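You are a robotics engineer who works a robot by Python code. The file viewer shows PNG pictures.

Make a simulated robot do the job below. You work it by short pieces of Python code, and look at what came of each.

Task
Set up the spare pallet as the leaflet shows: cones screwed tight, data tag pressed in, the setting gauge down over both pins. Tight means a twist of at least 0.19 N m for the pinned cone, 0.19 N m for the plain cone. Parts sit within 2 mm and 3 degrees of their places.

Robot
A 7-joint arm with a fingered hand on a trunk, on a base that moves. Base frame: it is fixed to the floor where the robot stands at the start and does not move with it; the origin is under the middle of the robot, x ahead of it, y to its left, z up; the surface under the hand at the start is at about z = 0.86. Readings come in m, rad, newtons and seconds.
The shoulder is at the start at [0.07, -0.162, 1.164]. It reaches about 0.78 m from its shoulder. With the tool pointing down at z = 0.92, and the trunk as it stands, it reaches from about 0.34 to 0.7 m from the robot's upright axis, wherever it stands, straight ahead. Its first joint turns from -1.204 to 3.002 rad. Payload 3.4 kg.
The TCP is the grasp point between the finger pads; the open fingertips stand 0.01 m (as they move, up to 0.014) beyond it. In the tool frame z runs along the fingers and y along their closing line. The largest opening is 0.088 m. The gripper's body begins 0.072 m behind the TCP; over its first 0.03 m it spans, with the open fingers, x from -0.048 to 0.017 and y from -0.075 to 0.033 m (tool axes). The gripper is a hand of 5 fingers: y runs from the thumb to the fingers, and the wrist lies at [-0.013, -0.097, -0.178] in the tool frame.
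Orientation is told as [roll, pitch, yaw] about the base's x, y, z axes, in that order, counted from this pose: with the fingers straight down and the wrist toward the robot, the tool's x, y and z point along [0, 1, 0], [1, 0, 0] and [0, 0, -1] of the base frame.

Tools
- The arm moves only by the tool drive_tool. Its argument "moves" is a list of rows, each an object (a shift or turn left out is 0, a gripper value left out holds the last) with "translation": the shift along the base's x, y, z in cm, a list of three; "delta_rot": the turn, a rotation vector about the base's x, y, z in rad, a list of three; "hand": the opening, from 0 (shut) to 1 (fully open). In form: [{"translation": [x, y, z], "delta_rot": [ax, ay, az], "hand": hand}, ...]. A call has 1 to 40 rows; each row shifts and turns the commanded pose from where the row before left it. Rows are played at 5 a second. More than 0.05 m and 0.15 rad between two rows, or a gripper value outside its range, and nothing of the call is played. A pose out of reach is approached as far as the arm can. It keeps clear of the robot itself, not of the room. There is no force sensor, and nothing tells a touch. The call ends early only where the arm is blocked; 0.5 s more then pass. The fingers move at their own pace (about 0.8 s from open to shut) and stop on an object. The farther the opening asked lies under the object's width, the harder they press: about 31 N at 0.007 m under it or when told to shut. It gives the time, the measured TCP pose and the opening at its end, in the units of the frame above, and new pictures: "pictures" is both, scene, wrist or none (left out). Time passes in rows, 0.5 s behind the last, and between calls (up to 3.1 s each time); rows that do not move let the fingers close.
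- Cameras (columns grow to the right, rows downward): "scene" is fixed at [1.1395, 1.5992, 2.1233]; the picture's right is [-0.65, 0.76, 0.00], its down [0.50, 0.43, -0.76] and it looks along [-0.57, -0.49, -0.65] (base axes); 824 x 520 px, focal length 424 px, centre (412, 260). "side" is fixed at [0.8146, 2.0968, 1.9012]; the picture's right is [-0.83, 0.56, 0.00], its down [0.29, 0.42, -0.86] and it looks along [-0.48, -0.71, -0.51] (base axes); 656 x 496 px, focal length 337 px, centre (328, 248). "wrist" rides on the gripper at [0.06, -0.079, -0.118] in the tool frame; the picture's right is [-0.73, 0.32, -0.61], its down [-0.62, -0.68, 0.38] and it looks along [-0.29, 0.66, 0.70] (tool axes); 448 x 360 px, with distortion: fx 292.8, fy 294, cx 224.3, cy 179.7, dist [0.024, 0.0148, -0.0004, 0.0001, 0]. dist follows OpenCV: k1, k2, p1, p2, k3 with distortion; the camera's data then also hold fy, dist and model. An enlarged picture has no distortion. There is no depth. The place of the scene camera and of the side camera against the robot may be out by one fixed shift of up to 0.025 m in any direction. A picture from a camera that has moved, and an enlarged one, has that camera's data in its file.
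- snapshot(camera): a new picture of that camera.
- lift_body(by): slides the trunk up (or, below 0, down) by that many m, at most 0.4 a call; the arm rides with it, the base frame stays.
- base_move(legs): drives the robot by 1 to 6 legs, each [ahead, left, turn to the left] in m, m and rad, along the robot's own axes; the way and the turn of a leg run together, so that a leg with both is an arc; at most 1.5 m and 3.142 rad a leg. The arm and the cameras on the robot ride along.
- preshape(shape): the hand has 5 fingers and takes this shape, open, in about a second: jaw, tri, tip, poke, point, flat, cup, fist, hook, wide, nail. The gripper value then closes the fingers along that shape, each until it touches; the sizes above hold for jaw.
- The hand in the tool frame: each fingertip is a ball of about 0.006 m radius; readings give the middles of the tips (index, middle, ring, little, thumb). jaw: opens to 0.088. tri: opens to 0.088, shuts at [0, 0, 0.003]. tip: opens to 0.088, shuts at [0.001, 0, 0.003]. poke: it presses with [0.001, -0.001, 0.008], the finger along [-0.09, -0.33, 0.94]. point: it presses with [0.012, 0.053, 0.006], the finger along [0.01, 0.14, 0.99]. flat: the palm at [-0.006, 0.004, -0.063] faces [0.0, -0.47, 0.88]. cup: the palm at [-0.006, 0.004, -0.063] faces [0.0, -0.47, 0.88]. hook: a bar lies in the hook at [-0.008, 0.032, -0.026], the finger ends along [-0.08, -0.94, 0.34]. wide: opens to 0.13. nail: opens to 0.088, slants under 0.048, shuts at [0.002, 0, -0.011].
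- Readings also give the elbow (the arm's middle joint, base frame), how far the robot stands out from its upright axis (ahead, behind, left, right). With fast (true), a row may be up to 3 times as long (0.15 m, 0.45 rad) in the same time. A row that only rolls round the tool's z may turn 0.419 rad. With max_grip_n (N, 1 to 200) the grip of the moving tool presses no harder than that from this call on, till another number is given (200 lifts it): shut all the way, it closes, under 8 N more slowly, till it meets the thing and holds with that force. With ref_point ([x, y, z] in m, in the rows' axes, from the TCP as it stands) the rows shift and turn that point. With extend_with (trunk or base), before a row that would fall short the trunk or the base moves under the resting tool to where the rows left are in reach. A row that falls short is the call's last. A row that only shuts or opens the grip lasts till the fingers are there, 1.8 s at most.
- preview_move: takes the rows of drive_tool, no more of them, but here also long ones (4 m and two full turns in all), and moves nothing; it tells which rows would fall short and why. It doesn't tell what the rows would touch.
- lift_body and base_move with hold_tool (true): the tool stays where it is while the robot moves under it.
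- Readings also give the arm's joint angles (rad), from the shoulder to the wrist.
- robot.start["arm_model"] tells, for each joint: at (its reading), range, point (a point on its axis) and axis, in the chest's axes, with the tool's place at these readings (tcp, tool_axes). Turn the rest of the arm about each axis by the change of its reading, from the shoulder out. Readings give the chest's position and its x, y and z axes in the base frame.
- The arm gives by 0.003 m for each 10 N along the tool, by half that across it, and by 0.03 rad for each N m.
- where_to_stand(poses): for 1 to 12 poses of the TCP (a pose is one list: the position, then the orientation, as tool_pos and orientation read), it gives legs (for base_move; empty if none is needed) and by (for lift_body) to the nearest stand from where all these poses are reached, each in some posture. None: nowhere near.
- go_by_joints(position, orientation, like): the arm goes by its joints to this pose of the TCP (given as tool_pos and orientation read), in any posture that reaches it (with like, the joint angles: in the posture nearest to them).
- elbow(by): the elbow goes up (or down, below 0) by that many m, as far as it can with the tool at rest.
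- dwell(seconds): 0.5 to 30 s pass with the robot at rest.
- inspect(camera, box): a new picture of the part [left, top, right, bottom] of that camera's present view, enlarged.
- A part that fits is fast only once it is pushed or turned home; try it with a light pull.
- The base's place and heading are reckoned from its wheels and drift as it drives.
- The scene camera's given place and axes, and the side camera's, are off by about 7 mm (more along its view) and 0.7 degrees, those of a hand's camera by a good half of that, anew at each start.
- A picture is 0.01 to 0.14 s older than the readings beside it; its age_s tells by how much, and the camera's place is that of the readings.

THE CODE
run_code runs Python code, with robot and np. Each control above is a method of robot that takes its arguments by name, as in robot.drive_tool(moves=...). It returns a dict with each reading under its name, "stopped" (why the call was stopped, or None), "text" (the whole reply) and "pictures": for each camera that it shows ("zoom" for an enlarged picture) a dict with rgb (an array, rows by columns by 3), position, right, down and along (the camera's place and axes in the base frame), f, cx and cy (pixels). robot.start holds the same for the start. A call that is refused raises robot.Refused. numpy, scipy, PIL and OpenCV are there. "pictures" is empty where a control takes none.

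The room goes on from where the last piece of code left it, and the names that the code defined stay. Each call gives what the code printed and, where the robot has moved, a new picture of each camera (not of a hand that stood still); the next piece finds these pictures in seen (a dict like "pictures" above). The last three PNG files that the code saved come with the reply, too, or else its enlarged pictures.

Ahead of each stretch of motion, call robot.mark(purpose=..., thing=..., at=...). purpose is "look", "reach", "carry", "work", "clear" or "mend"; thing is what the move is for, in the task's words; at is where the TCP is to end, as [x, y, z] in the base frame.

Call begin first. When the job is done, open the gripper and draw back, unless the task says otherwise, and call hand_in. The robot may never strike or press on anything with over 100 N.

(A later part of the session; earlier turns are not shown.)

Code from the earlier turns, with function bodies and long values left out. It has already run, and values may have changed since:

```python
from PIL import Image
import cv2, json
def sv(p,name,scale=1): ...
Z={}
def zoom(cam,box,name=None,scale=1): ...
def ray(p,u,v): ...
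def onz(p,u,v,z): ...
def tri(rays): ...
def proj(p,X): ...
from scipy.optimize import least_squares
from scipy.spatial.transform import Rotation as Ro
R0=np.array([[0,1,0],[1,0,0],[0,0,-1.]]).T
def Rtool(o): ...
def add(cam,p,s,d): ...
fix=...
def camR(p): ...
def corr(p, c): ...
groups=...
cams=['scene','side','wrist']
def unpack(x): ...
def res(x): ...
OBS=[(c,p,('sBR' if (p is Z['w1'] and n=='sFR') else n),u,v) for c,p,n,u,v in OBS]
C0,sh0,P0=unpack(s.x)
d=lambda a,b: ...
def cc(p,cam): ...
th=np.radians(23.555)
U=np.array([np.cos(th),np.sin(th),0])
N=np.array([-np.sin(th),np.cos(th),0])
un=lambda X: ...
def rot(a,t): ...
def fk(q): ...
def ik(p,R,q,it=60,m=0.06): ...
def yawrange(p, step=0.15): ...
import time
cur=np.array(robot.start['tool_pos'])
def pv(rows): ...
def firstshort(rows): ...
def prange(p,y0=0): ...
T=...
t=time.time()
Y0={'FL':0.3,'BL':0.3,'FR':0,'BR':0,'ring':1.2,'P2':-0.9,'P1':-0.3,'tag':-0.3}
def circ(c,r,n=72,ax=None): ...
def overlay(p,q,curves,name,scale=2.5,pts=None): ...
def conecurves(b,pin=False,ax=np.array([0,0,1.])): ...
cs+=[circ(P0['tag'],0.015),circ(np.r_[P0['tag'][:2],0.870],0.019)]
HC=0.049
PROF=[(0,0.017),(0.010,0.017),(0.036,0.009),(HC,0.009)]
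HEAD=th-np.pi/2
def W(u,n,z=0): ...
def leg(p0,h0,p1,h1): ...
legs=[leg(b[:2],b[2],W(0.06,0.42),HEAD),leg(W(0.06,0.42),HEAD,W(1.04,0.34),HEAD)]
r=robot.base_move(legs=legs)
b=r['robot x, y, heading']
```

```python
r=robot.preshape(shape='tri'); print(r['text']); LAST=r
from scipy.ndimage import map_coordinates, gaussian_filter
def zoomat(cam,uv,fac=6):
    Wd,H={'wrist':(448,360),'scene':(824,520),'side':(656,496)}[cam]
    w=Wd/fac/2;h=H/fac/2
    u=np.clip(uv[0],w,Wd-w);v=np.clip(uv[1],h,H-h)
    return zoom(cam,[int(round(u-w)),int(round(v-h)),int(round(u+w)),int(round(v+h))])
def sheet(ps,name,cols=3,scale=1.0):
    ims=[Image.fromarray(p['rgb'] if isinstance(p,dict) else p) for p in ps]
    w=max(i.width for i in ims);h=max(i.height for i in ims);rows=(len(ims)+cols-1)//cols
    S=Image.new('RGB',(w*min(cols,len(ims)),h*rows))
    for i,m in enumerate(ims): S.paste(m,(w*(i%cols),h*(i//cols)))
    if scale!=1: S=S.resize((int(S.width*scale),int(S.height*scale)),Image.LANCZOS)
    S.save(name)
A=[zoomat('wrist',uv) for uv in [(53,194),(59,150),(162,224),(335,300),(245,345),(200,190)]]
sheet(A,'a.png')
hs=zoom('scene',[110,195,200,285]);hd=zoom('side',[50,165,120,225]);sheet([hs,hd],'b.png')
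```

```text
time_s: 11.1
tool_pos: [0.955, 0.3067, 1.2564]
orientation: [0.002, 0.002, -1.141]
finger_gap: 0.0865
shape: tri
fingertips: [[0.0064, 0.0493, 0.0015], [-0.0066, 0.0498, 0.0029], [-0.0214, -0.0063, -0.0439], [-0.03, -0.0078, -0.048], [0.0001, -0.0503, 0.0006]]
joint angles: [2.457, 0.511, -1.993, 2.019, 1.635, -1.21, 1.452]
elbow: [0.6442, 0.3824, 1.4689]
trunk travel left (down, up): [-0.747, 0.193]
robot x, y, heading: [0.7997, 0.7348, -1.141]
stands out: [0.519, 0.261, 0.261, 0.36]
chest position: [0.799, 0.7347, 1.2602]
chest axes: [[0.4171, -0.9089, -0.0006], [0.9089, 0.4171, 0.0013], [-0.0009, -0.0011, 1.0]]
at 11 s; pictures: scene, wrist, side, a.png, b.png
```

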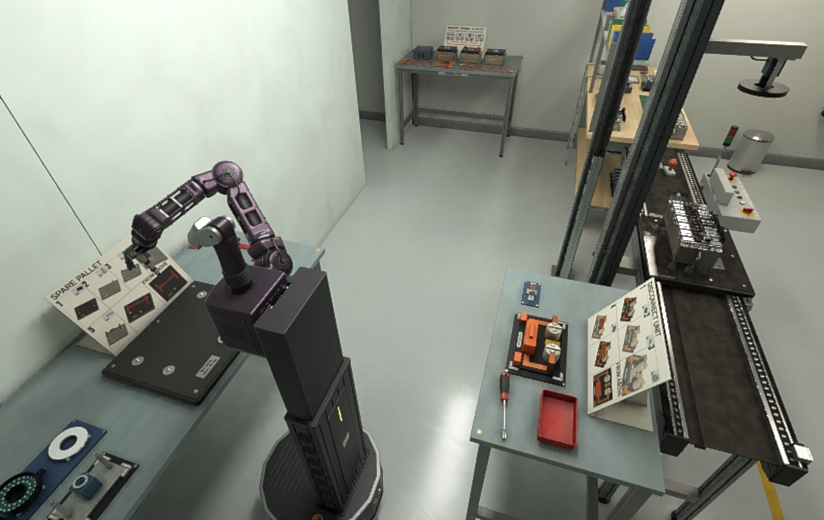

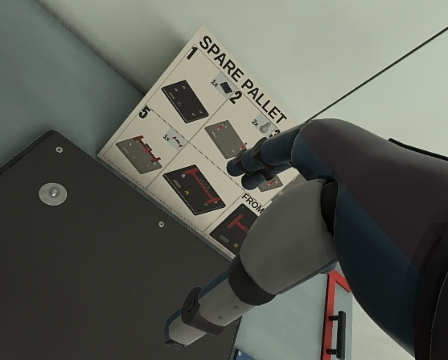

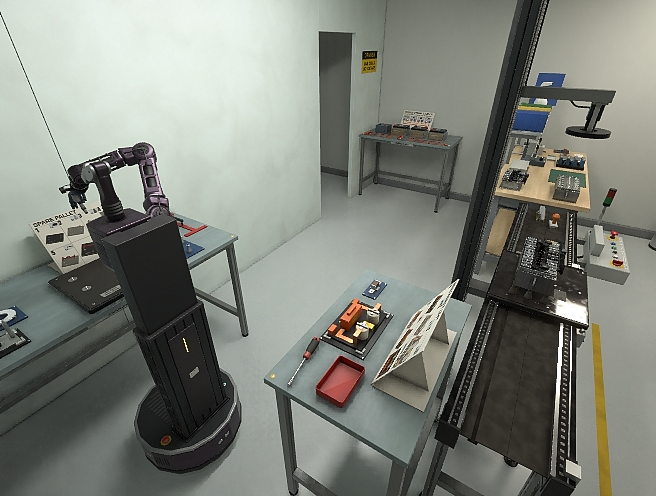

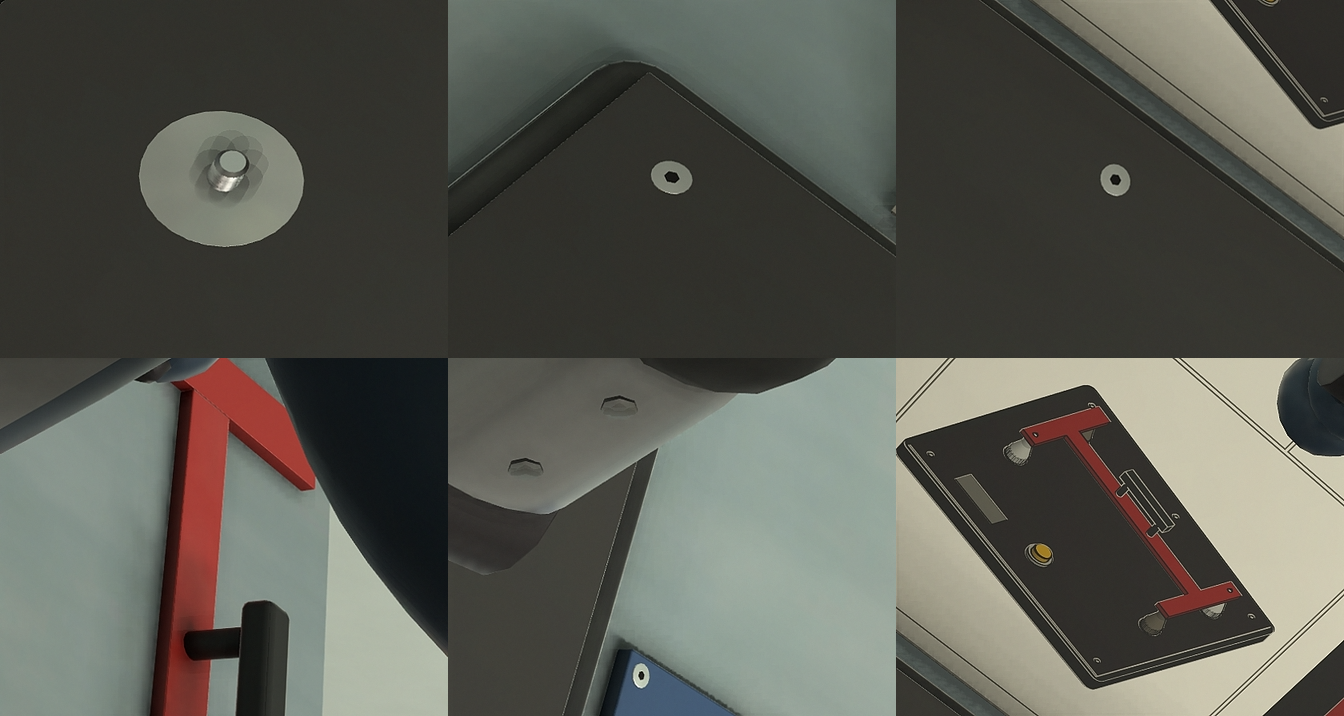

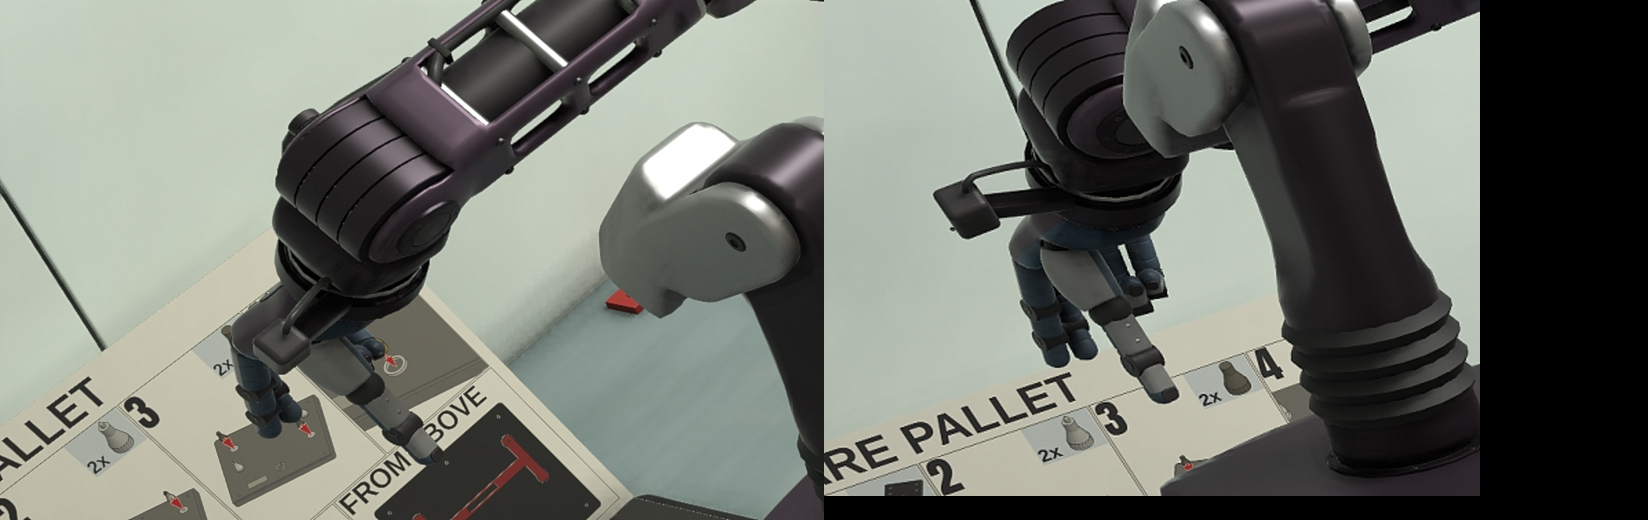

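```python
EZ=np.array([0,0,1.])
def backz(q,uv,z):
    uv=np.atleast_2d(uv); return np.array([onz(q,u,v,z) for u,v in uv])
def fitcircle(P,r=None):
    c=P.mean(0)[:2]
    f=(lambda x:np.linalg.norm(P[:,:2]-x[:2],axis=1)-(x[2] if r is None else r))
    x0=np.r_[c,np.linalg.norm(P[:,:2]-c,axis=1).mean()] if r is None else c
    s=least_squares(f,x0,loss='cauchy',f_scale=0.00015,x_scale=0.001)
    return s.x[:2],(s.x[2] if r is None else r),s.fun
def edgefit(p,q,c,r,pol=1,search=0.003,fixr=False,arc=None,chan=None,n=90,iters=2,minfrac=0.35):
    # pol=1: inside brighter. circle horizontal at height c[2]
    g=p['rgb'].astype(float); g=g.mean(2) if chan is None else g@np.array(chan,float)
    g=gaussian_filter(g,0.8);H,Wd=g.shape;c=np.array(c,float);r0=r
    for it in range(iters):
        a=np.linspace(*(arc or (0,2*np.pi)),n,endpoint=False); pts=[];st=[]
        for t in a:
            s=np.linspace(-search,search,61);d=np.array([np.cos(t),np.sin(t),0])
            X=c+np.outer(r+s,d);uv=proj(q,X)
            if uv[:,0].min()<1 or uv[:,1].min()<1 or uv[:,0].max()>Wd-2 or uv[:,1].max()>H-2: continue
            v=map_coordinates(g,[uv[:,1],uv[:,0]],order=1);dv=-np.gradient(v)*pol if pol else np.abs(np.gradient(v))
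            dv=gaussian_filter(dv,1.0);k=np.argmax(dv[1:-1])+1
            den=dv[k-1]-2*dv[k]+dv[k+1];off=0.5*(dv[k-1]-dv[k+1])/den if den<0 else 0
            pts.append(c+(r+s[k]+np.clip(off,-1,1)*(s[1]-s[0]))*d);st.append(dv[k])
        if len(pts)<10: return None
        pts=np.array(pts);st=np.array(st);ok=st>minfrac*np.percentile(st,80);pts=pts[ok]
        cxy,r,e=fitcircle(pts,r0 if fixr else None);c=np.r_[cxy,c[2]];search=max(search*0.4,min(search,0.0008))
    return dict(c=c,r=r,inl=float(np.sum(np.abs(e)<0.00025)/n),uv=proj(q,c)[0],pts=pts)
# stands: correction (dx,dy,dth) about pivot maps reckoned -> world
PIV={0:np.zeros(3),1:np.r_[LAST['robot x, y, heading'][:2],0]}
SC={0:np.zeros(3),1:np.zeros(3)}
def towld(X,k,S=None):
    s=(S or SC)[k];return PIV[k]+rot(EZ,s[2])@(X-PIV[k])+np.r_[s[:2],0]
def torob(X,k):
    s=SC[k];return PIV[k]+rot(EZ,-s[2])@(X-np.r_[s[:2],0]-PIV[k])
def wcam(p,k,C=None,S=None,e=None):
    q=corr(p,(C0['wrist'] if C is None else C)); s=(S or SC)[k];R=rot(EZ,s[2])
    q['position']=towld(q['position'],k,S)
    if e is not None:
        q['position']=q['position']+e[:3];R=Ro.from_rotvec(e[3:]).as_matrix()@R
    for a in ('right','down','along'): q[a]=R@q[a]
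    return q
OB=[(c,0,0,p,n,u,v,(3 if n in fix else 0.7)) for c,p,n,u,v in OBS]  # cam,stand,view,pic,name,u,v,sigma
PW={k:v.copy() for k,v in P0.items()}
for p,n,uv,r in [(A[0],'sBL',(221,178),0.021),(A[1],'c4',(224,177),0.0055),(A[2],'c5',(219,180),0.0055),(A[4],'tA',(193,317),0.0045)]:
    q=wcam(p,1);c=onz(q,*uv,PW[n][2]);f=edgefit(p,q,c,r,search=0.002)
    print(n,un(f['c'])-un(PW[n]),f['r'],f['inl'],f['uv']); OB.append(('wrist',1,1,p,n,*f['uv'],0.6))
```

```text
sBL [-0.0015  0.0133  0.    ] 0.018912017409387177 1.0 [223.12545023 177.54105653]
c4 [1.00e-04 1.41e-02 0.00e+00] 0.005146381017065582 1.0 [223.29402242 176.92010335]
c5 [1.00e-04 1.08e-02 0.00e+00] 0.005122813966166538 1.0 [218.91078088 179.52043766]
tA [-0.0012  0.0058  0.    ] 0.003418228617186198 0.9888888888888889 [192.66296378 317.2569127 ]
at 11 s; pictures: none, as the robot has not moved
```

```python
from scipy.sparse import lil_matrix
TOOLOBS=[]  # (pic, reading, tool point, u, v, sigma)
VE={}
def BA(verbose=True):
    global C0,sh0,PW,SC,VE
    nm=sorted({o[4] for o in OB}-set(fix));ks=[k for k in sorted(SC) if k>0];vs=sorted({o[2] for o in OB if o[0]=='wrist'})
    for n in nm:
        if n not in PW:
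            o=[o for o in OB if o[4]==n][0]; PW[n]=onz(wcam(o[3],o[1]),o[5],o[6],0.9)
    i1=21;i2=i1+3*len(ks);i3=i2+6*len(vs)
    def unp(x):
        C={c:x[6*i:6*i+6] for i,c in enumerate(cams)};S={0:np.zeros(3)};S.update({k:x[i1+3*i:i1+3*i+3] for i,k in enumerate(ks)})
        E={v:x[i2+6*i:i2+6*i+6] for i,v in enumerate(vs)};P={n:x[i3+3*i:i3+3*i+3] for i,n in enumerate(nm)};P.update(fix)
        return C,x[18:21],S,E,P
    Ms={id(o[3]):camR(o[3]) for o in OB}
    def f(x):
        C,sh,S,E,P=unp(x);r=[];RC={c:Ro.from_rotvec(C[c][3:]).as_matrix() for c in cams};RE={v:Ro.from_rotvec(E[v][3:]).as_matrix() for v in vs};RS={k:rot(EZ,S[k][2]) for k in S}
        for cam,k,v,p,n,u_,v_,sg in OB:
            M=Ms[id(p)];o=p['position']+M@C[cam][:3];M=M@RC[cam]
            if cam=='wrist':
                o=PIV[k]+RS[k]@(o-PIV[k])+np.array([S[k][0],S[k][1],0])+E[v][:3];M=RE[v]@RS[k]@M
            else: o=o+sh
            c=(P[n]-o)@M;r+=[(p['cx']+p['f']*c[0]/c[2]-u_)/sg,(p['cy']+p['f']*c[1]/c[2]-v_)/sg]
        for p,X,u_,v_,sg in TOOLOBS:
            r+=list((proj(corr(p,C['wrist']),X)[0]-[u_,v_])/sg)
        for c in cams:
            k=0.55 if c=='wrist' else 1
            r+=list(C[c][:3]/(np.array([.005,.005,.009])*k))+list(C[c][3:]/(0.008*k))
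        r+=list(sh/0.012)
        for k in ks: r+=list(S[k]/0.05)
        for v in vs: r+=list(E[v][:3]/0.0003)+list(E[v][3:]/0.001)
        for g in groups.values():
            z=np.array([P[n][2] for n in g if n in P]); r+=list((z-z.mean())/0.0003)
        return np.array(r)
    x0=np.concatenate([C0[c] for c in cams]+[sh0]+[SC[k] for k in ks]+[VE.get(v,np.zeros(6)) for v in vs]+[PW[n] for n in nm])
    s=least_squares(f,x0,x_scale=0.01,loss='soft_l1',f_scale=2,max_nfev=30)
    C0,sh0,SC,VE,P=unp(s.x);PW.update({k:v.copy() for k,v in P.items()})
    if verbose:
        sd=np.sqrt(np.diag(np.linalg.inv(s.jac.T@s.jac)))
        print('cost',round(s.cost,1),'n',len(OB),'wrist',C0['wrist'].round(4),'sd',sd[12:18].round(4));print('SC',{k:v.round(4) for k,v in SC.items()})
        print('zs',{g:round(float(np.mean([PW[n][2] for n in l if n in PW])),4) for g,l in groups.items()})
        for i,o in enumerate(OB):
            if np.abs(s.fun[2*i:2*i+2]).max()>3: print('  out',o[0],o[2],o[4],s.fun[2*i:2*i+2].round(1))
    return s
s=BA()
def tipsW(r):
    return np.array(r['tool_pos'])+np.array(r['fingertips'])@Rtool(r['orientation']).T
def sph(q,c,r):
    return circ(np.zeros(3),r,40)@Ro.align_vectors([c-q['position']],[EZ])[0].as_matrix().T+c
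B=[zoomat('wrist',(245,175)),zoomat('wrist',(185,330))]
ims=[]
for p in B:
    q=corr(p,C0['wrist']);overlay(p,q,[sph(q,c,0.006) for c in tipsW(LAST)[[0,1,4]]],'t.png',1.6);ims.append(np.array(Image.open('t.png')))
for p in B:
    q=p;overlay(p,q,[sph(q,c,0.006) for c in tipsW(LAST)[[0,1,4]]],'t.png',1.6);ims.append(np.array(Image.open('t.png')))
import os;os.remove('t.png')
sheet(ims,'a.png',2)
```

```text
cost 16.8 n 83 wrist [ 0.0006 -0.0012 -0.0074  0.0023  0.0006  0.0025] sd [0.0018 0.0024 0.0018 0.0028 0.0031 0.0028]
SC {0: array([0., 0., 0.]), 1: array([ 0.0161, -0.0069, -0.0185])}
zs {'pal': 0.8874, 'tray': 0.8675, 'g': 0.8667, 'cone': 0.9165}
at 11 s; pictures: a.png
```

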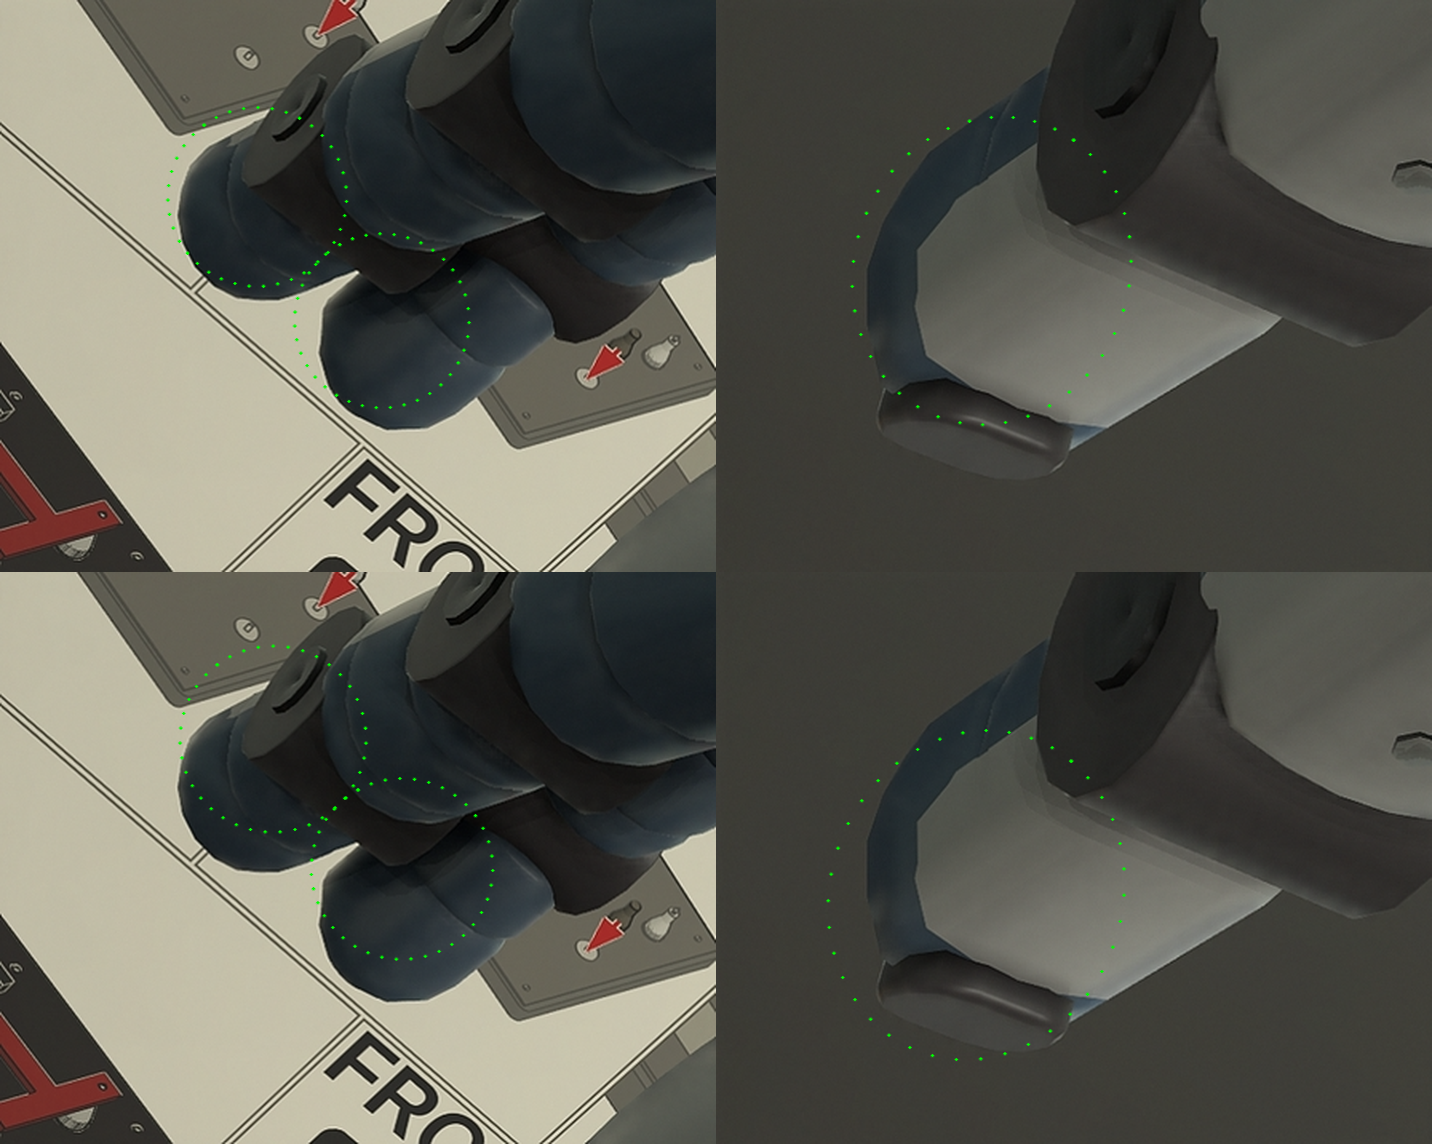

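```python
tw=tipsW(LAST)
TOOLOBS+=[(B[0],tw[0],266/1.6,211/1.6,5),(B[0],tw[1],407/1.6,343/1.6,5),(B[1],tw[4],290/1.6,285/1.6,12)]
s=BA()
ST=1
CMD={'p':np.array(LAST['tool_pos'],float),'R':Rtool(LAST['orientation']),'h':1.0}
def Rw(yaw,k=None):  # tool straight down, yaw relative to facing the table; in reckoned frame
    return rot(EZ,HEAD+yaw-SC[ST if k is None else k][2])@R0
def yawof(R):
    M=R@R0.T; return (np.arctan2(M[1,0],M[0,0])-HEAD+SC[ST][2]+np.pi)%(2*np.pi)-np.pi
def mk(purpose,thing,Xw): robot.mark(purpose=purpose,thing=thing,at=[round(float(x),4) for x in torob(np.array(Xw),ST)])
from scipy.interpolate import PchipInterpolator
def plan(wps,v=0.04,w=0.14,ease=True,start=None):
    # wps: list of (Xworld,yaw,hand or None); smooth path -> list of (p,yaw,h) in reckoned frame
    p0,y0,h0=start or (CMD['p'],CMD.get('yaw',yawof(CMD['R'])),CMD['h'])
    K=[np.r_[p0,y0,h0]]
    for X,y,h in wps: K.append(np.r_[torob(np.array(X,float),ST),y,K[-1][4] if h is None else h])
    K=np.array(K);d=np.maximum(np.maximum(np.linalg.norm(np.diff(K[:,:3],axis=0),axis=1)/v,np.abs(np.diff(K[:,3]))/w),1e-3)
    s=np.r_[0,np.cumsum(d)];F=PchipInterpolator(s,K) if len(K)>2 else (lambda t:K[0]+np.outer(t/s[-1],K[1]-K[0]))
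    tt=np.linspace(0,s[-1],600);Q=F(tt);dd=np.maximum(np.linalg.norm(np.diff(Q[:,:3],axis=0),axis=1)/v,np.abs(np.diff(Q[:,3]))/w)+1e-9
    L=np.r_[0,np.cumsum(dd)];n=max(1,int(np.ceil(L[-1]-1e-6)))
    wt=np.ones(n)
    if ease and n>=3: wt=np.r_[0.5,np.ones(n-1),0.6,0.25]
    fr=np.cumsum(wt)/wt.sum()
    Q=F(np.interp(fr*L[-1],L,tt));return [(q[:3],q[3],float(np.clip(q[4],0,1))) for q in Q]
def torows(path,tilt=None):
    p=CMD['p'].copy();R=CMD['R'].copy();rows=[]
    for X,y,h in path:
        Rn=Rw(y) if tilt is None else tilt@Rw(y)
        rows.append({'translation':[float(a) for a in (X-p)*100],'delta_rot':[float(a) for a in Ro.from_matrix(Rn@R.T).as_rotvec()],'hand':float(h)});p=X;R=Rn
    return rows,p,R
LOG=[]
def state(r):
    X=towld(np.array(r['tool_pos']),ST);Rm=Rtool(r['orientation'])
    print('t',r['time_s'],'tcp',un(X),'yaw',round(yawof(Rm),4),'err mm',(1000*(un(X)-un(towld(CMD['p'],ST)))).round(1),'rot err',Ro.from_matrix(Rm@CMD['R'].T).as_rotvec().round(4),'gap',r['finger_gap'],'stopped',r['stopped'])
def run(path,tilt=None,check=True,**kw):
    global LAST
    rows,p,R=torows(path,tilt)
    if check:
        k,t=firstshort(rows)
        if k is not None or t.startswith('REF'): raise RuntimeError(t)
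    r=robot.drive_tool(moves=rows,**kw);LAST=r;CMD.update(p=p.copy(),R=R,h=path[-1][2],yaw=path[-1][1]);LOG.append(r);state(r)
    known={'stopped','text','time_s','tool_pos','orientation','finger_gap','shape','fingertips','joint angles','elbow','trunk travel left (down, up)','robot x, y, heading','stands out','chest position','chest axes','pictures'}
    for k in r:
        if k not in known: print('  !',k,r[k])
    return r
ZT=np.mean([PW[n][2] for n in groups['tray']]);ZP=np.mean([PW[n][2] for n in groups['pal']])
tgt=np.r_[PW['P2'][:2],ZT+0.095]
path=plan([(W(0.76,-0.09,1.10),-0.45,0.8),(tgt+[0,0,0.03],-0.8,0.66),(tgt,-0.8,0.66)],v=0.045)
print(len(path))
mk('reach','pinned cone',np.r_[PW['P2'][:2],ZT+0.011])
r=run(path);print(r['fingertips'],r['joint angles'])
```

```text
cost 18.7 n 83 wrist [-0.0004 -0.0022 -0.0076  0.0029  0.0005  0.0018] sd [0.0007 0.0006 0.0012 0.0027 0.0027 0.0027]
SC {0: array([0., 0., 0.]), 1: array([ 0.0138, -0.0058, -0.0184])}
zs {'pal': 0.8881, 'tray': 0.8682, 'g': 0.8676, 'cone': 0.9172}
15
Traceback (most recent call last):
  File "code18", line 52, in <module>
    r=run(path);print(r['fingertips'],r['joint angles'])
  File "code18", line 41, in run
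    if k is not None or t.startswith('REF'): raise RuntimeError(t)
                                             ^^^^^^^^^^^^^^^^^^^^^
RuntimeError: would fall short: row 10, 11, 12 (row 10: joint 3, 6 at its end (1 is at the shoulder); short by 0.013 m and 0.017 rad; another posture of the arm reaches the last pose; with extend_with the robot looks for a place from which the rows are in reach)
fingertips at the last pose, as now bent (base frame): [[0.533, 0.218, 0.961], [0.52, 0.222, 0.96], [0.527, 0.279, 1.007], [0.52, 0.284, 1.011], [0.563, 0.313, 0.962]]
at 11 s; pictures: scene, wrist, side
```

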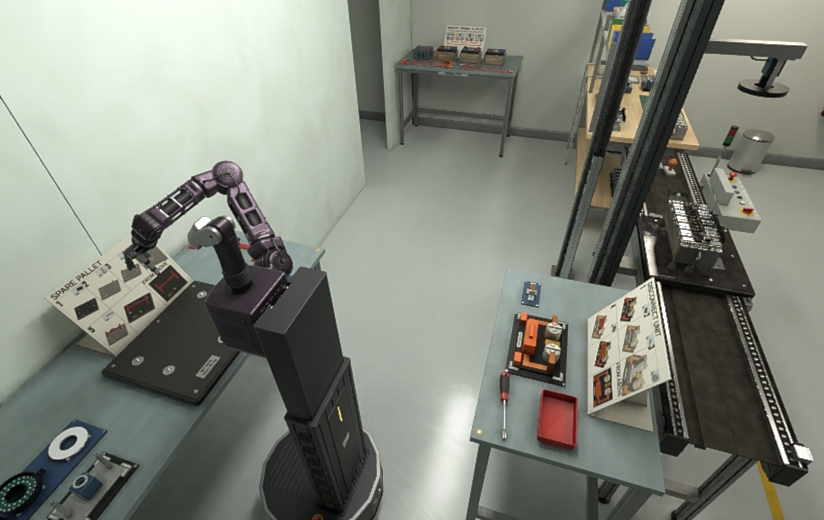

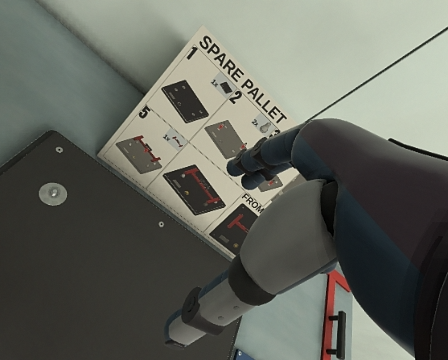

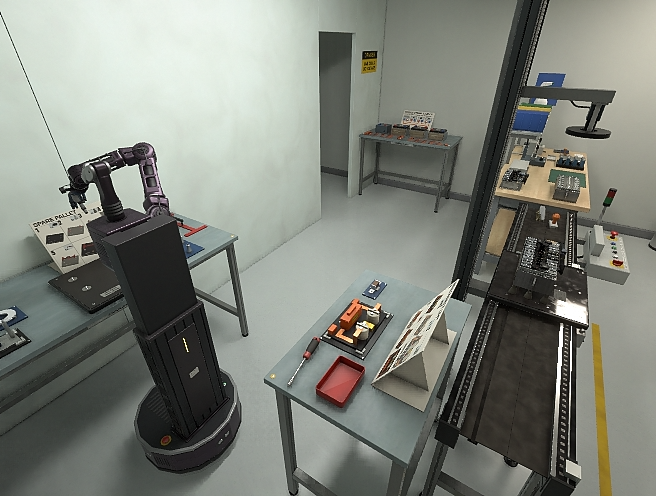

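```python
def chk(*segs):
    st=None;full=[]
    for wps,kw in segs:
        p=plan(wps,start=st,ease=False,**kw);full+=p;st=p[-1]
    while len(full)>40: full=full[::-1][::2][::-1]
    rows,_,_=torows(full);k,t=firstshort(rows)
    return (k,len(rows),t[:130] if k or t.startswith('REF') else 'ok')
g=np.r_[PW['P2'][:2],ZT+0.011];fl=np.r_[PW['sFL'][:2],ZP+0.04]
for yg in (-0.8,-0.4,0,0.3):
  for via in [(0.76,-0.13,1.06),(0.74,-0.15,1.10)]:
    print(yg,via,chk(([(W(*via),yg*0.4,0.8),(tgt+[0,0,0.02],yg,0.66),(g,yg,0.66)],dict(v=0.045)),([(g+[0,0,0.08],yg,None),(W(0.85,-0.10,0.98),0.5,None),(fl+[0,0,0.02],1.6,None),(fl,1.6,None)],dict(v=0.045))))
```

```text
-0.8 (0.76, -0.13, 1.06) (None, 35, 'ok')
-0.8 (0.74, -0.15, 1.1) (None, 35, 'ok')
-0.4 (0.76, -0.13, 1.06) (None, 32, 'ok')
-0.4 (0.74, -0.15, 1.1) (None, 32, 'ok')
0 (0.76, -0.13, 1.06) (None, 32, 'ok')
0 (0.74, -0.15, 1.1) (None, 32, 'ok')
0.3 (0.76, -0.13, 1.06) (None, 32, 'ok')
0.3 (0.74, -0.15, 1.1) (None, 32, 'ok')
at 11 s; pictures: scene, wrist, side
```

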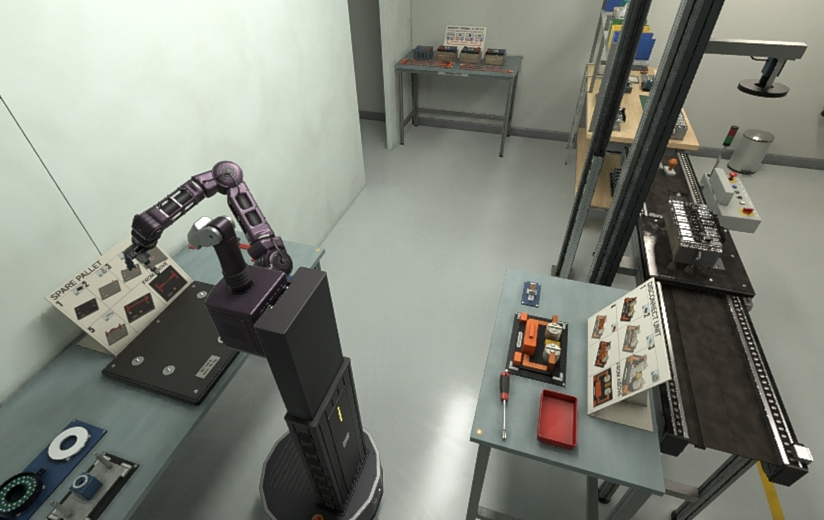

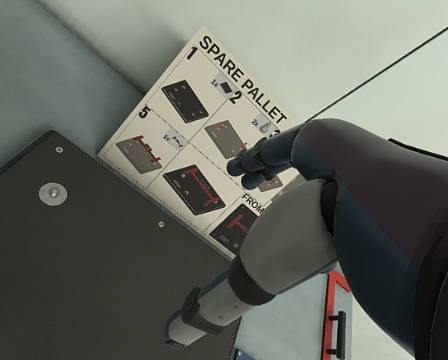

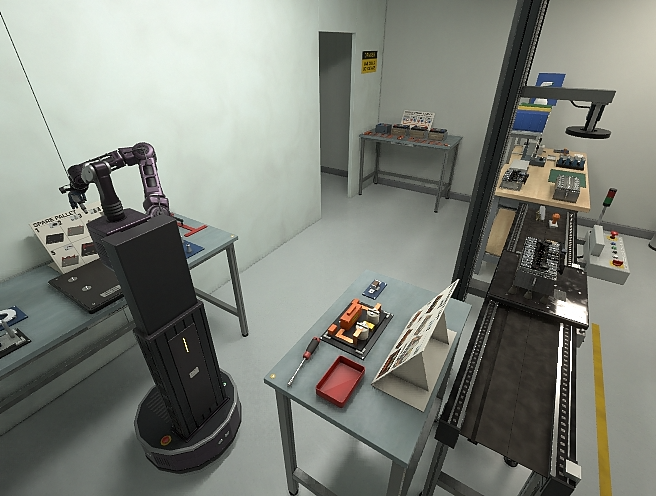

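```python
path=plan([(W(0.76,-0.13,1.06),-0.16,0.8),(tgt+[0,0,0.02],-0.4,0.66),(tgt,-0.4,0.66)],v=0.045)
mk('reach','pinned cone',g)
r=run(path);print(r['fingertips'],r['joint angles'])
VIEW=2
RAD={'s':0.019,'c':0.0051,'t':0.0034}
def look(names,view,show='a.png',addobs=True,search=0.0025,rad=None):
    full=robot.snapshot(camera='wrist')['pictures']['wrist'];qf=wcam(full,ST);ims=[];out={}
    for n in names:
        uv=proj(qf,PW[n])[0]
        if (PW[n]-qf['position'])@qf['along']<0.03 or not(5<uv[0]<443 and 5<uv[1]<355): continue
        r=(rad or {}).get(n) or {'ring':0.0205,'tag':0.0147}.get(n) or RAD.get(n[0]) or 0.009
        dist=np.linalg.norm(PW[n]-qf['position']);fac=min(6,max(1.5,dist*150/(293*(r+0.005))))
        p=zoomat('wrist',uv,fac);q=wcam(p,ST)
        f=edgefit(p,q,PW[n],r,search=search,pol=(0 if n[0] in 'PD' else 1))
        if f is None: continue
        im=p['rgb'].copy()
        for u,v in proj(q,circ(f['c'],f['r'],36)): cv2.circle(im,(int(u*8),int(v*8)),6,(0,255,0),-1,cv2.LINE_AA,3)
        cv2.putText(im,n,(5,20),0,0.7,(255,255,0),2);ims.append(im)
        print(n,'d mm',(1000*(un(f['c'])-un(PW[n]))).round(1)[:2],'r',round(f['r'],4),'inl',round(f['inl'],2))
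        out[n]=('wrist',ST,view,p,n,*f['uv'],0.8)
    if ims and show: sheet(ims,show)
    return out
o=look(['P1','P2','D1','D2','tA','tB','tC','tD','tag','c1','c2','sFR','sBR'],VIEW)
```

```text
t 15.3 tcp [0.6089 0.0218 0.9643] yaw -0.3957 err mm [-1.1 -0.4  1.1] rot err [-0.0011  0.002   0.0043] gap 0.0611 stopped None
  ! joints allow a turn about the tool's z of [0.698, -0.524]
[[0.0069, 0.0354, 0.0036], [-0.007, 0.0357, 0.0026], [-0.0207, -0.0057, -0.0463], [-0.0311, -0.0067, -0.0515], [-0.0001, -0.0358, 0.0037]] [1.871, 1.965, -2.248, 2.215, 0.688, -0.894, 0.977]
P1 d mm [-0.5 -0.8] r 0.0088 inl 0.74
P2 d mm [-0.4 -0.7] r 0.0091 inl 0.43
D1 d mm [ 0.  -1.1] r 0.0087 inl 0.87
D2 d mm [ 0.  -0.5] r 0.0088 inl 1.0
tA d mm [-0.6 -0.8] r 0.0034 inl 1.0
tB d mm [ 0.6 -0.1] r 0.0033 inl 1.0
tC d mm [-0.9 -0.3] r 0.0018 inl 0.41
tD d mm [-0.7 -0.6] r 0.0034 inl 1.0
tag d mm [-0.4 -0.9] r 0.015 inl 0.81
at 15 s; pictures: scene, wrist, side, a.png
```

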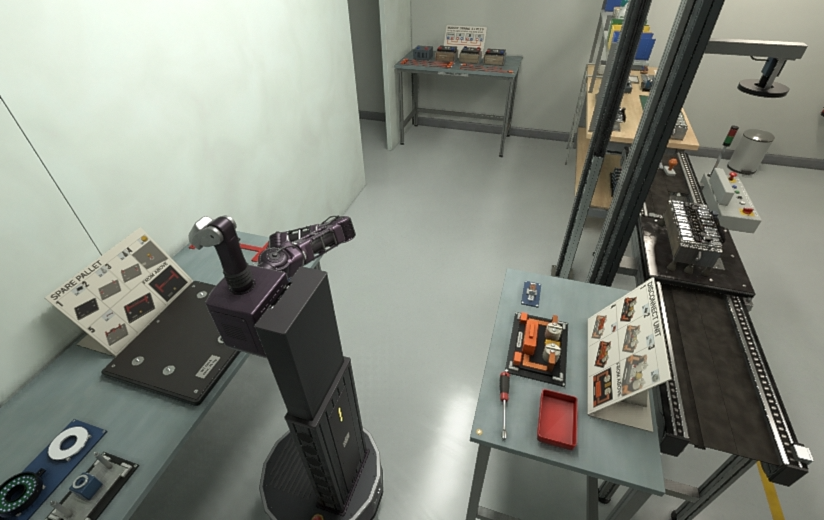

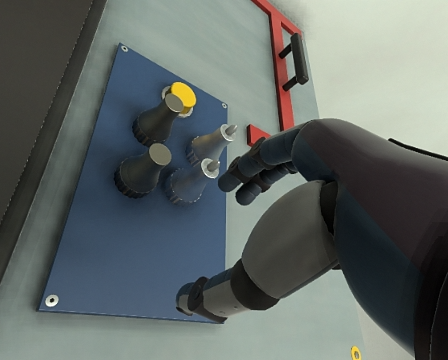

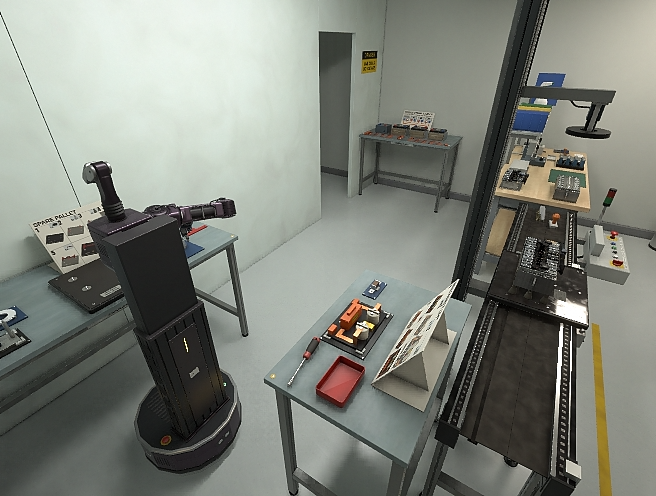

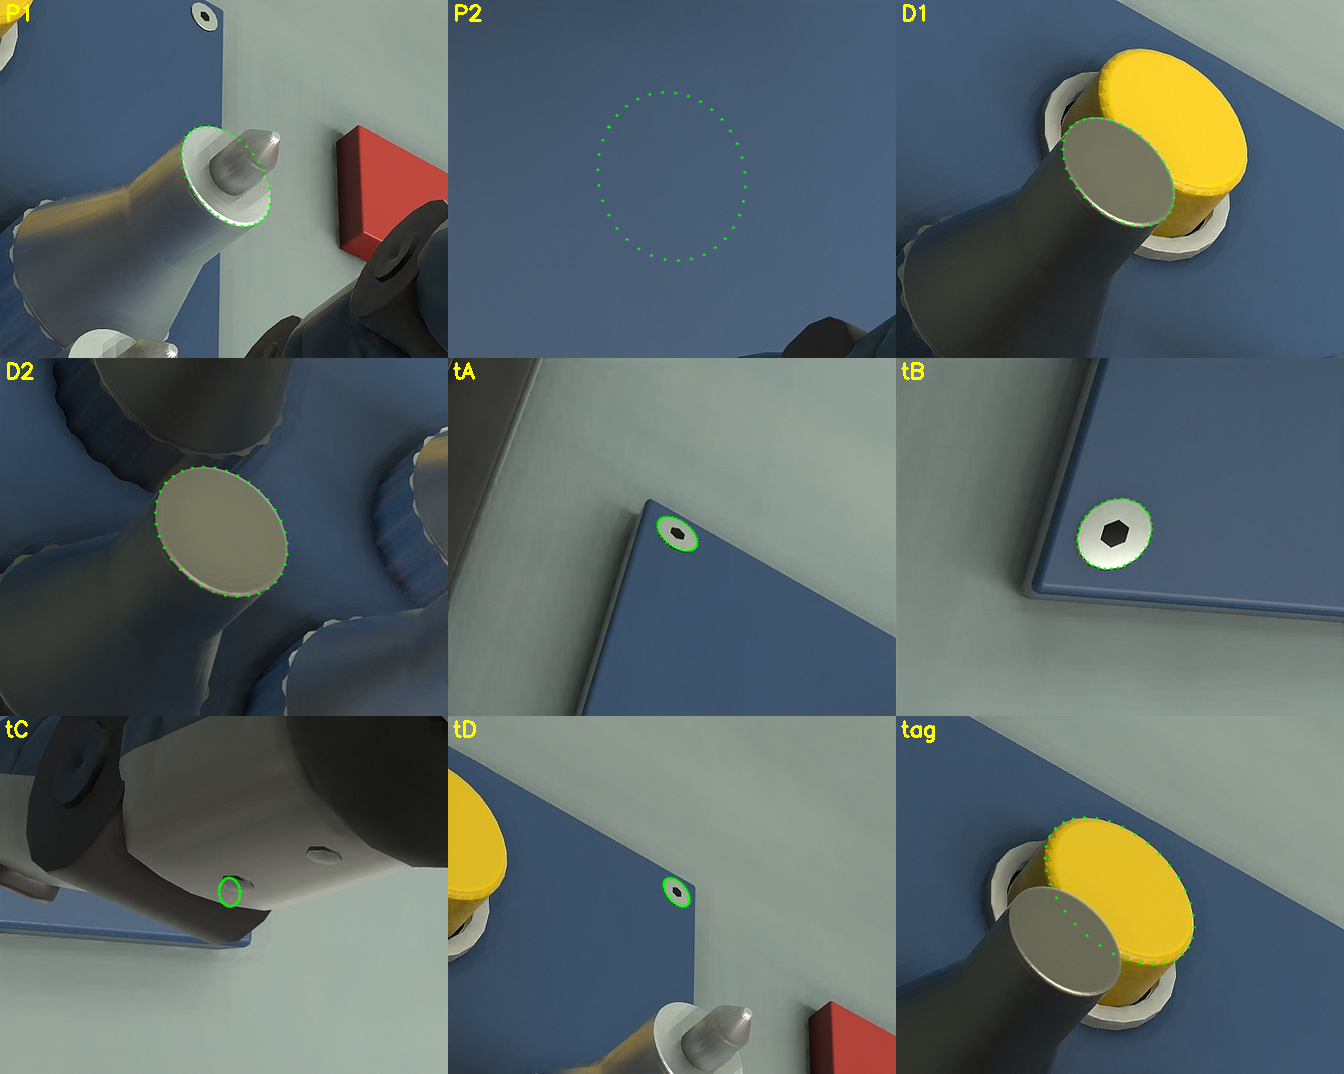

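```python
for n in ['P1','D1','D2','tA','tB','tD','tag']: OB.append(o[n])
OB=[(c,k,v,p,('P2old' if n=='P2' else n),u_,v_,sg) for c,k,v,p,n,u_,v_,sg in OB]
PW['P2old']=PW['P2'].copy();groups['cone']=['D1','D2','P1','P2old']
s=BA()
ZT=np.mean([PW[n][2] for n in groups['tray']]);ZP=np.mean([PW[n][2] for n in groups['pal']])
p=zoomat('wrist',(195,180),4);q=wcam(p,ST)
full=seen['wrist']
c=onz(wcam(full,ST),210,168,PW['D2'][2]);f=edgefit(p,q,c,0.0088,pol=0,search=0.002);print(un(f['c']),f['r'],f['inl'],un(PW['P2old']))
PW['P2']=f['c']
overlay(p,q,conecurves(f['c']-[0,0,HC],True),'a.png')
sv(zoom('wrist',[20,20,320,330]),'b.png',2.5)
print(os.listdir('.'))
```

```text
cost 21.3 n 90 wrist [-0.0002 -0.002  -0.0075  0.0041 -0.0004  0.0012] sd [0.0005 0.0005 0.001  0.0017 0.002  0.0017]
SC {0: array([0., 0., 0.]), 1: array([ 0.0119, -0.0047, -0.0166])}
zs {'pal': 0.8882, 'tray': 0.8685, 'g': 0.868, 'cone': 0.9175}
[ 0.5862 -0.0512  0.9174] 0.008808636809016777 0.8444444444444444 [0.6097 0.0228 0.9175]
['now.json', '.link', '.new', 'a.png', '.mark', 'c.png', '.shown', 'printed.txt', 'pics', 'b.png']
at 15 s; pictures: a.png, b.png
```

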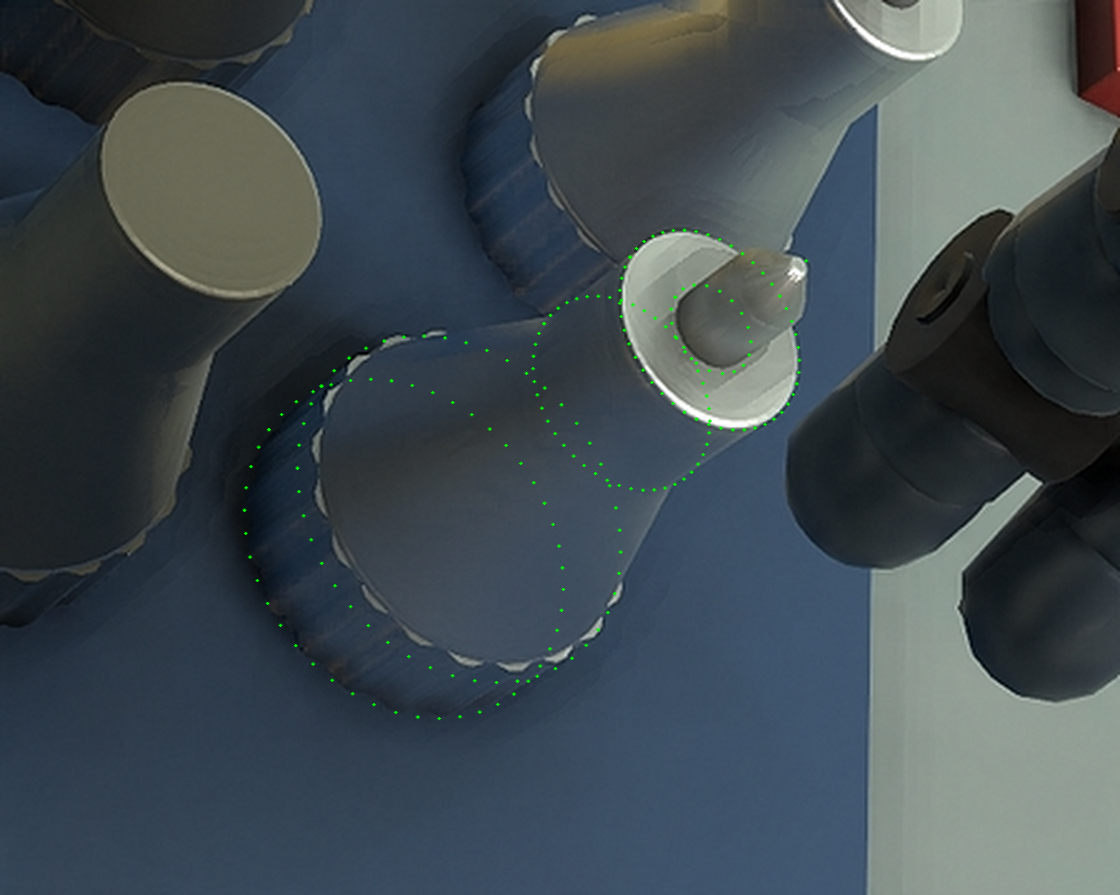

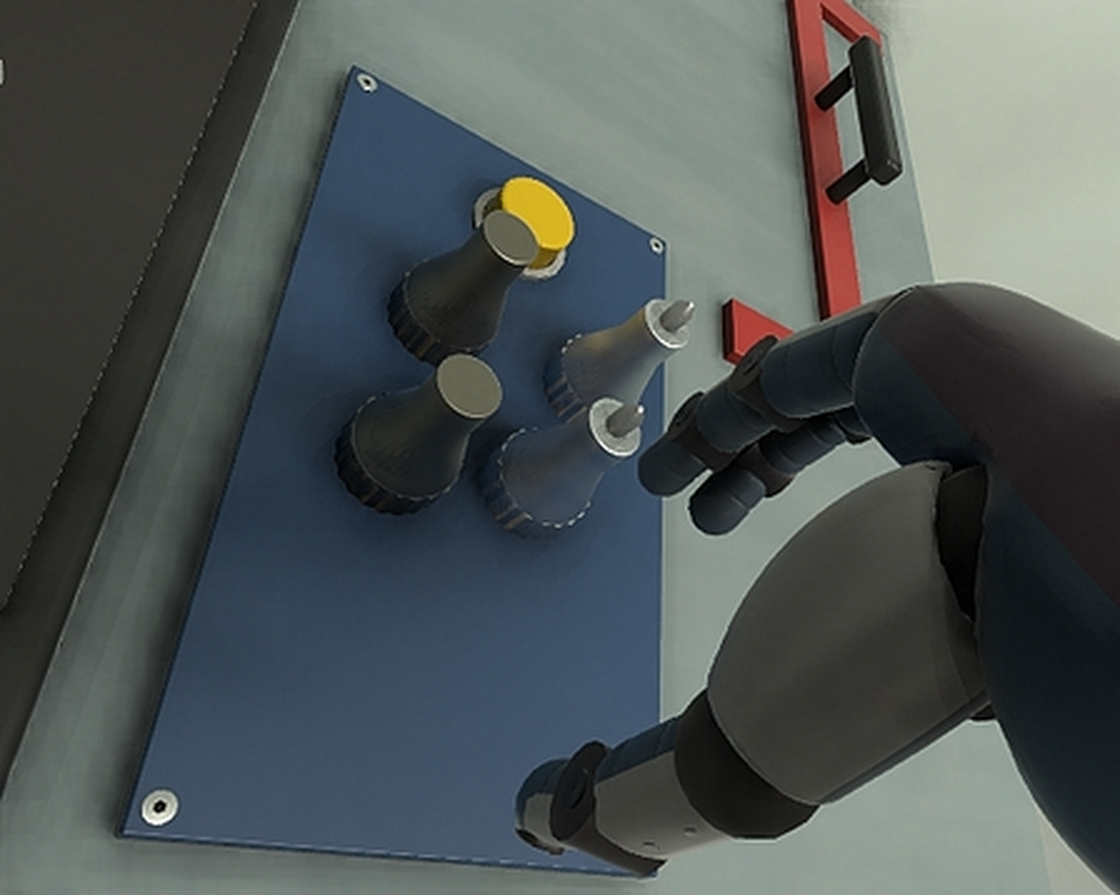

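```python
PROF=[(0,0.017),(0.012,0.017),(0.036,0.009),(HC,0.009)]
def ferr():  # measured minus commanded position, world axes
    return rot(EZ,SC[ST][2])@(np.array(LAST['tool_pos'])-CMD['p'])
e=ferr()
g=np.r_[PW['P1'][:2],ZT+0.0135]-e
print(chk(([(g+[0,0,0.075],0.5,0.52),(g,0.5,0.52)],dict(v=0.03)),([(g+[0,0,0.085],0.5,None),(W(0.85,-0.10,0.97),1.2,None),(fl+[0,0,0.02],2.0,None),(fl,2.0,None)],dict(v=0.045))))
p1=plan([(g+[0,0,0.078],0.5,0.52)],v=0.03,ease=False)
p2=plan([(g,0.5,0.52)],v=0.02,start=p1[-1])
mk('reach','pinned cone',g)
r=run(p1+p2);print(r['fingertips'],r['joint angles'])
VIEW=3
o=look(['P2','D1','D2','tA','tD','tag','c1','c2','sFR','sBR'],VIEW)
p=zoomat('wrist',(235,225),2.5);q=wcam(p,ST)
overlay(p,q,conecurves(np.r_[PW['P1'][:2],ZT],True),'b.png')
```

```text
(None, 24, 'ok')
t 19.0 tcp [ 0.5698 -0.0969  0.881 ] yaw 0.5021 err mm [ 0.1 -0.3  0. ] rot err [-0.0036  0.0002  0.0021] gap 0.0461 stopped None
  ! joints allow a turn about the tool's z of [0.175, -0.698]
[[0.0064, 0.0289, 0.0029], [-0.0065, 0.0285, 0.0035], [-0.0208, -0.0064, -0.0459], [-0.03, -0.0075, -0.0515], [-0.0001, -0.0301, 0.0034]] [1.262, 1.328, -1.962, 1.197, 2.625, -0.532, -1.349]
P2 d mm [ 2.1 -0.7] r 0.0089 inl 0.72
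D1 d mm [ 2.2 -1.2] r 0.0088 inl 0.91
D2 d mm [ 2.3 -0.6] r 0.0088 inl 0.76
tA d mm [ 2.1 -1. ] r 0.0034 inl 1.0
tD d mm [-0.1  0.5] r 0.0037 inl 0.42
tag d mm [ 1.5 -1.1] r 0.0152 inl 0.27
c1 d mm [ 2.4 -1. ] r 0.0052 inl 0.93
at 19 s; pictures: scene, wrist, side, a.png, b.png
```

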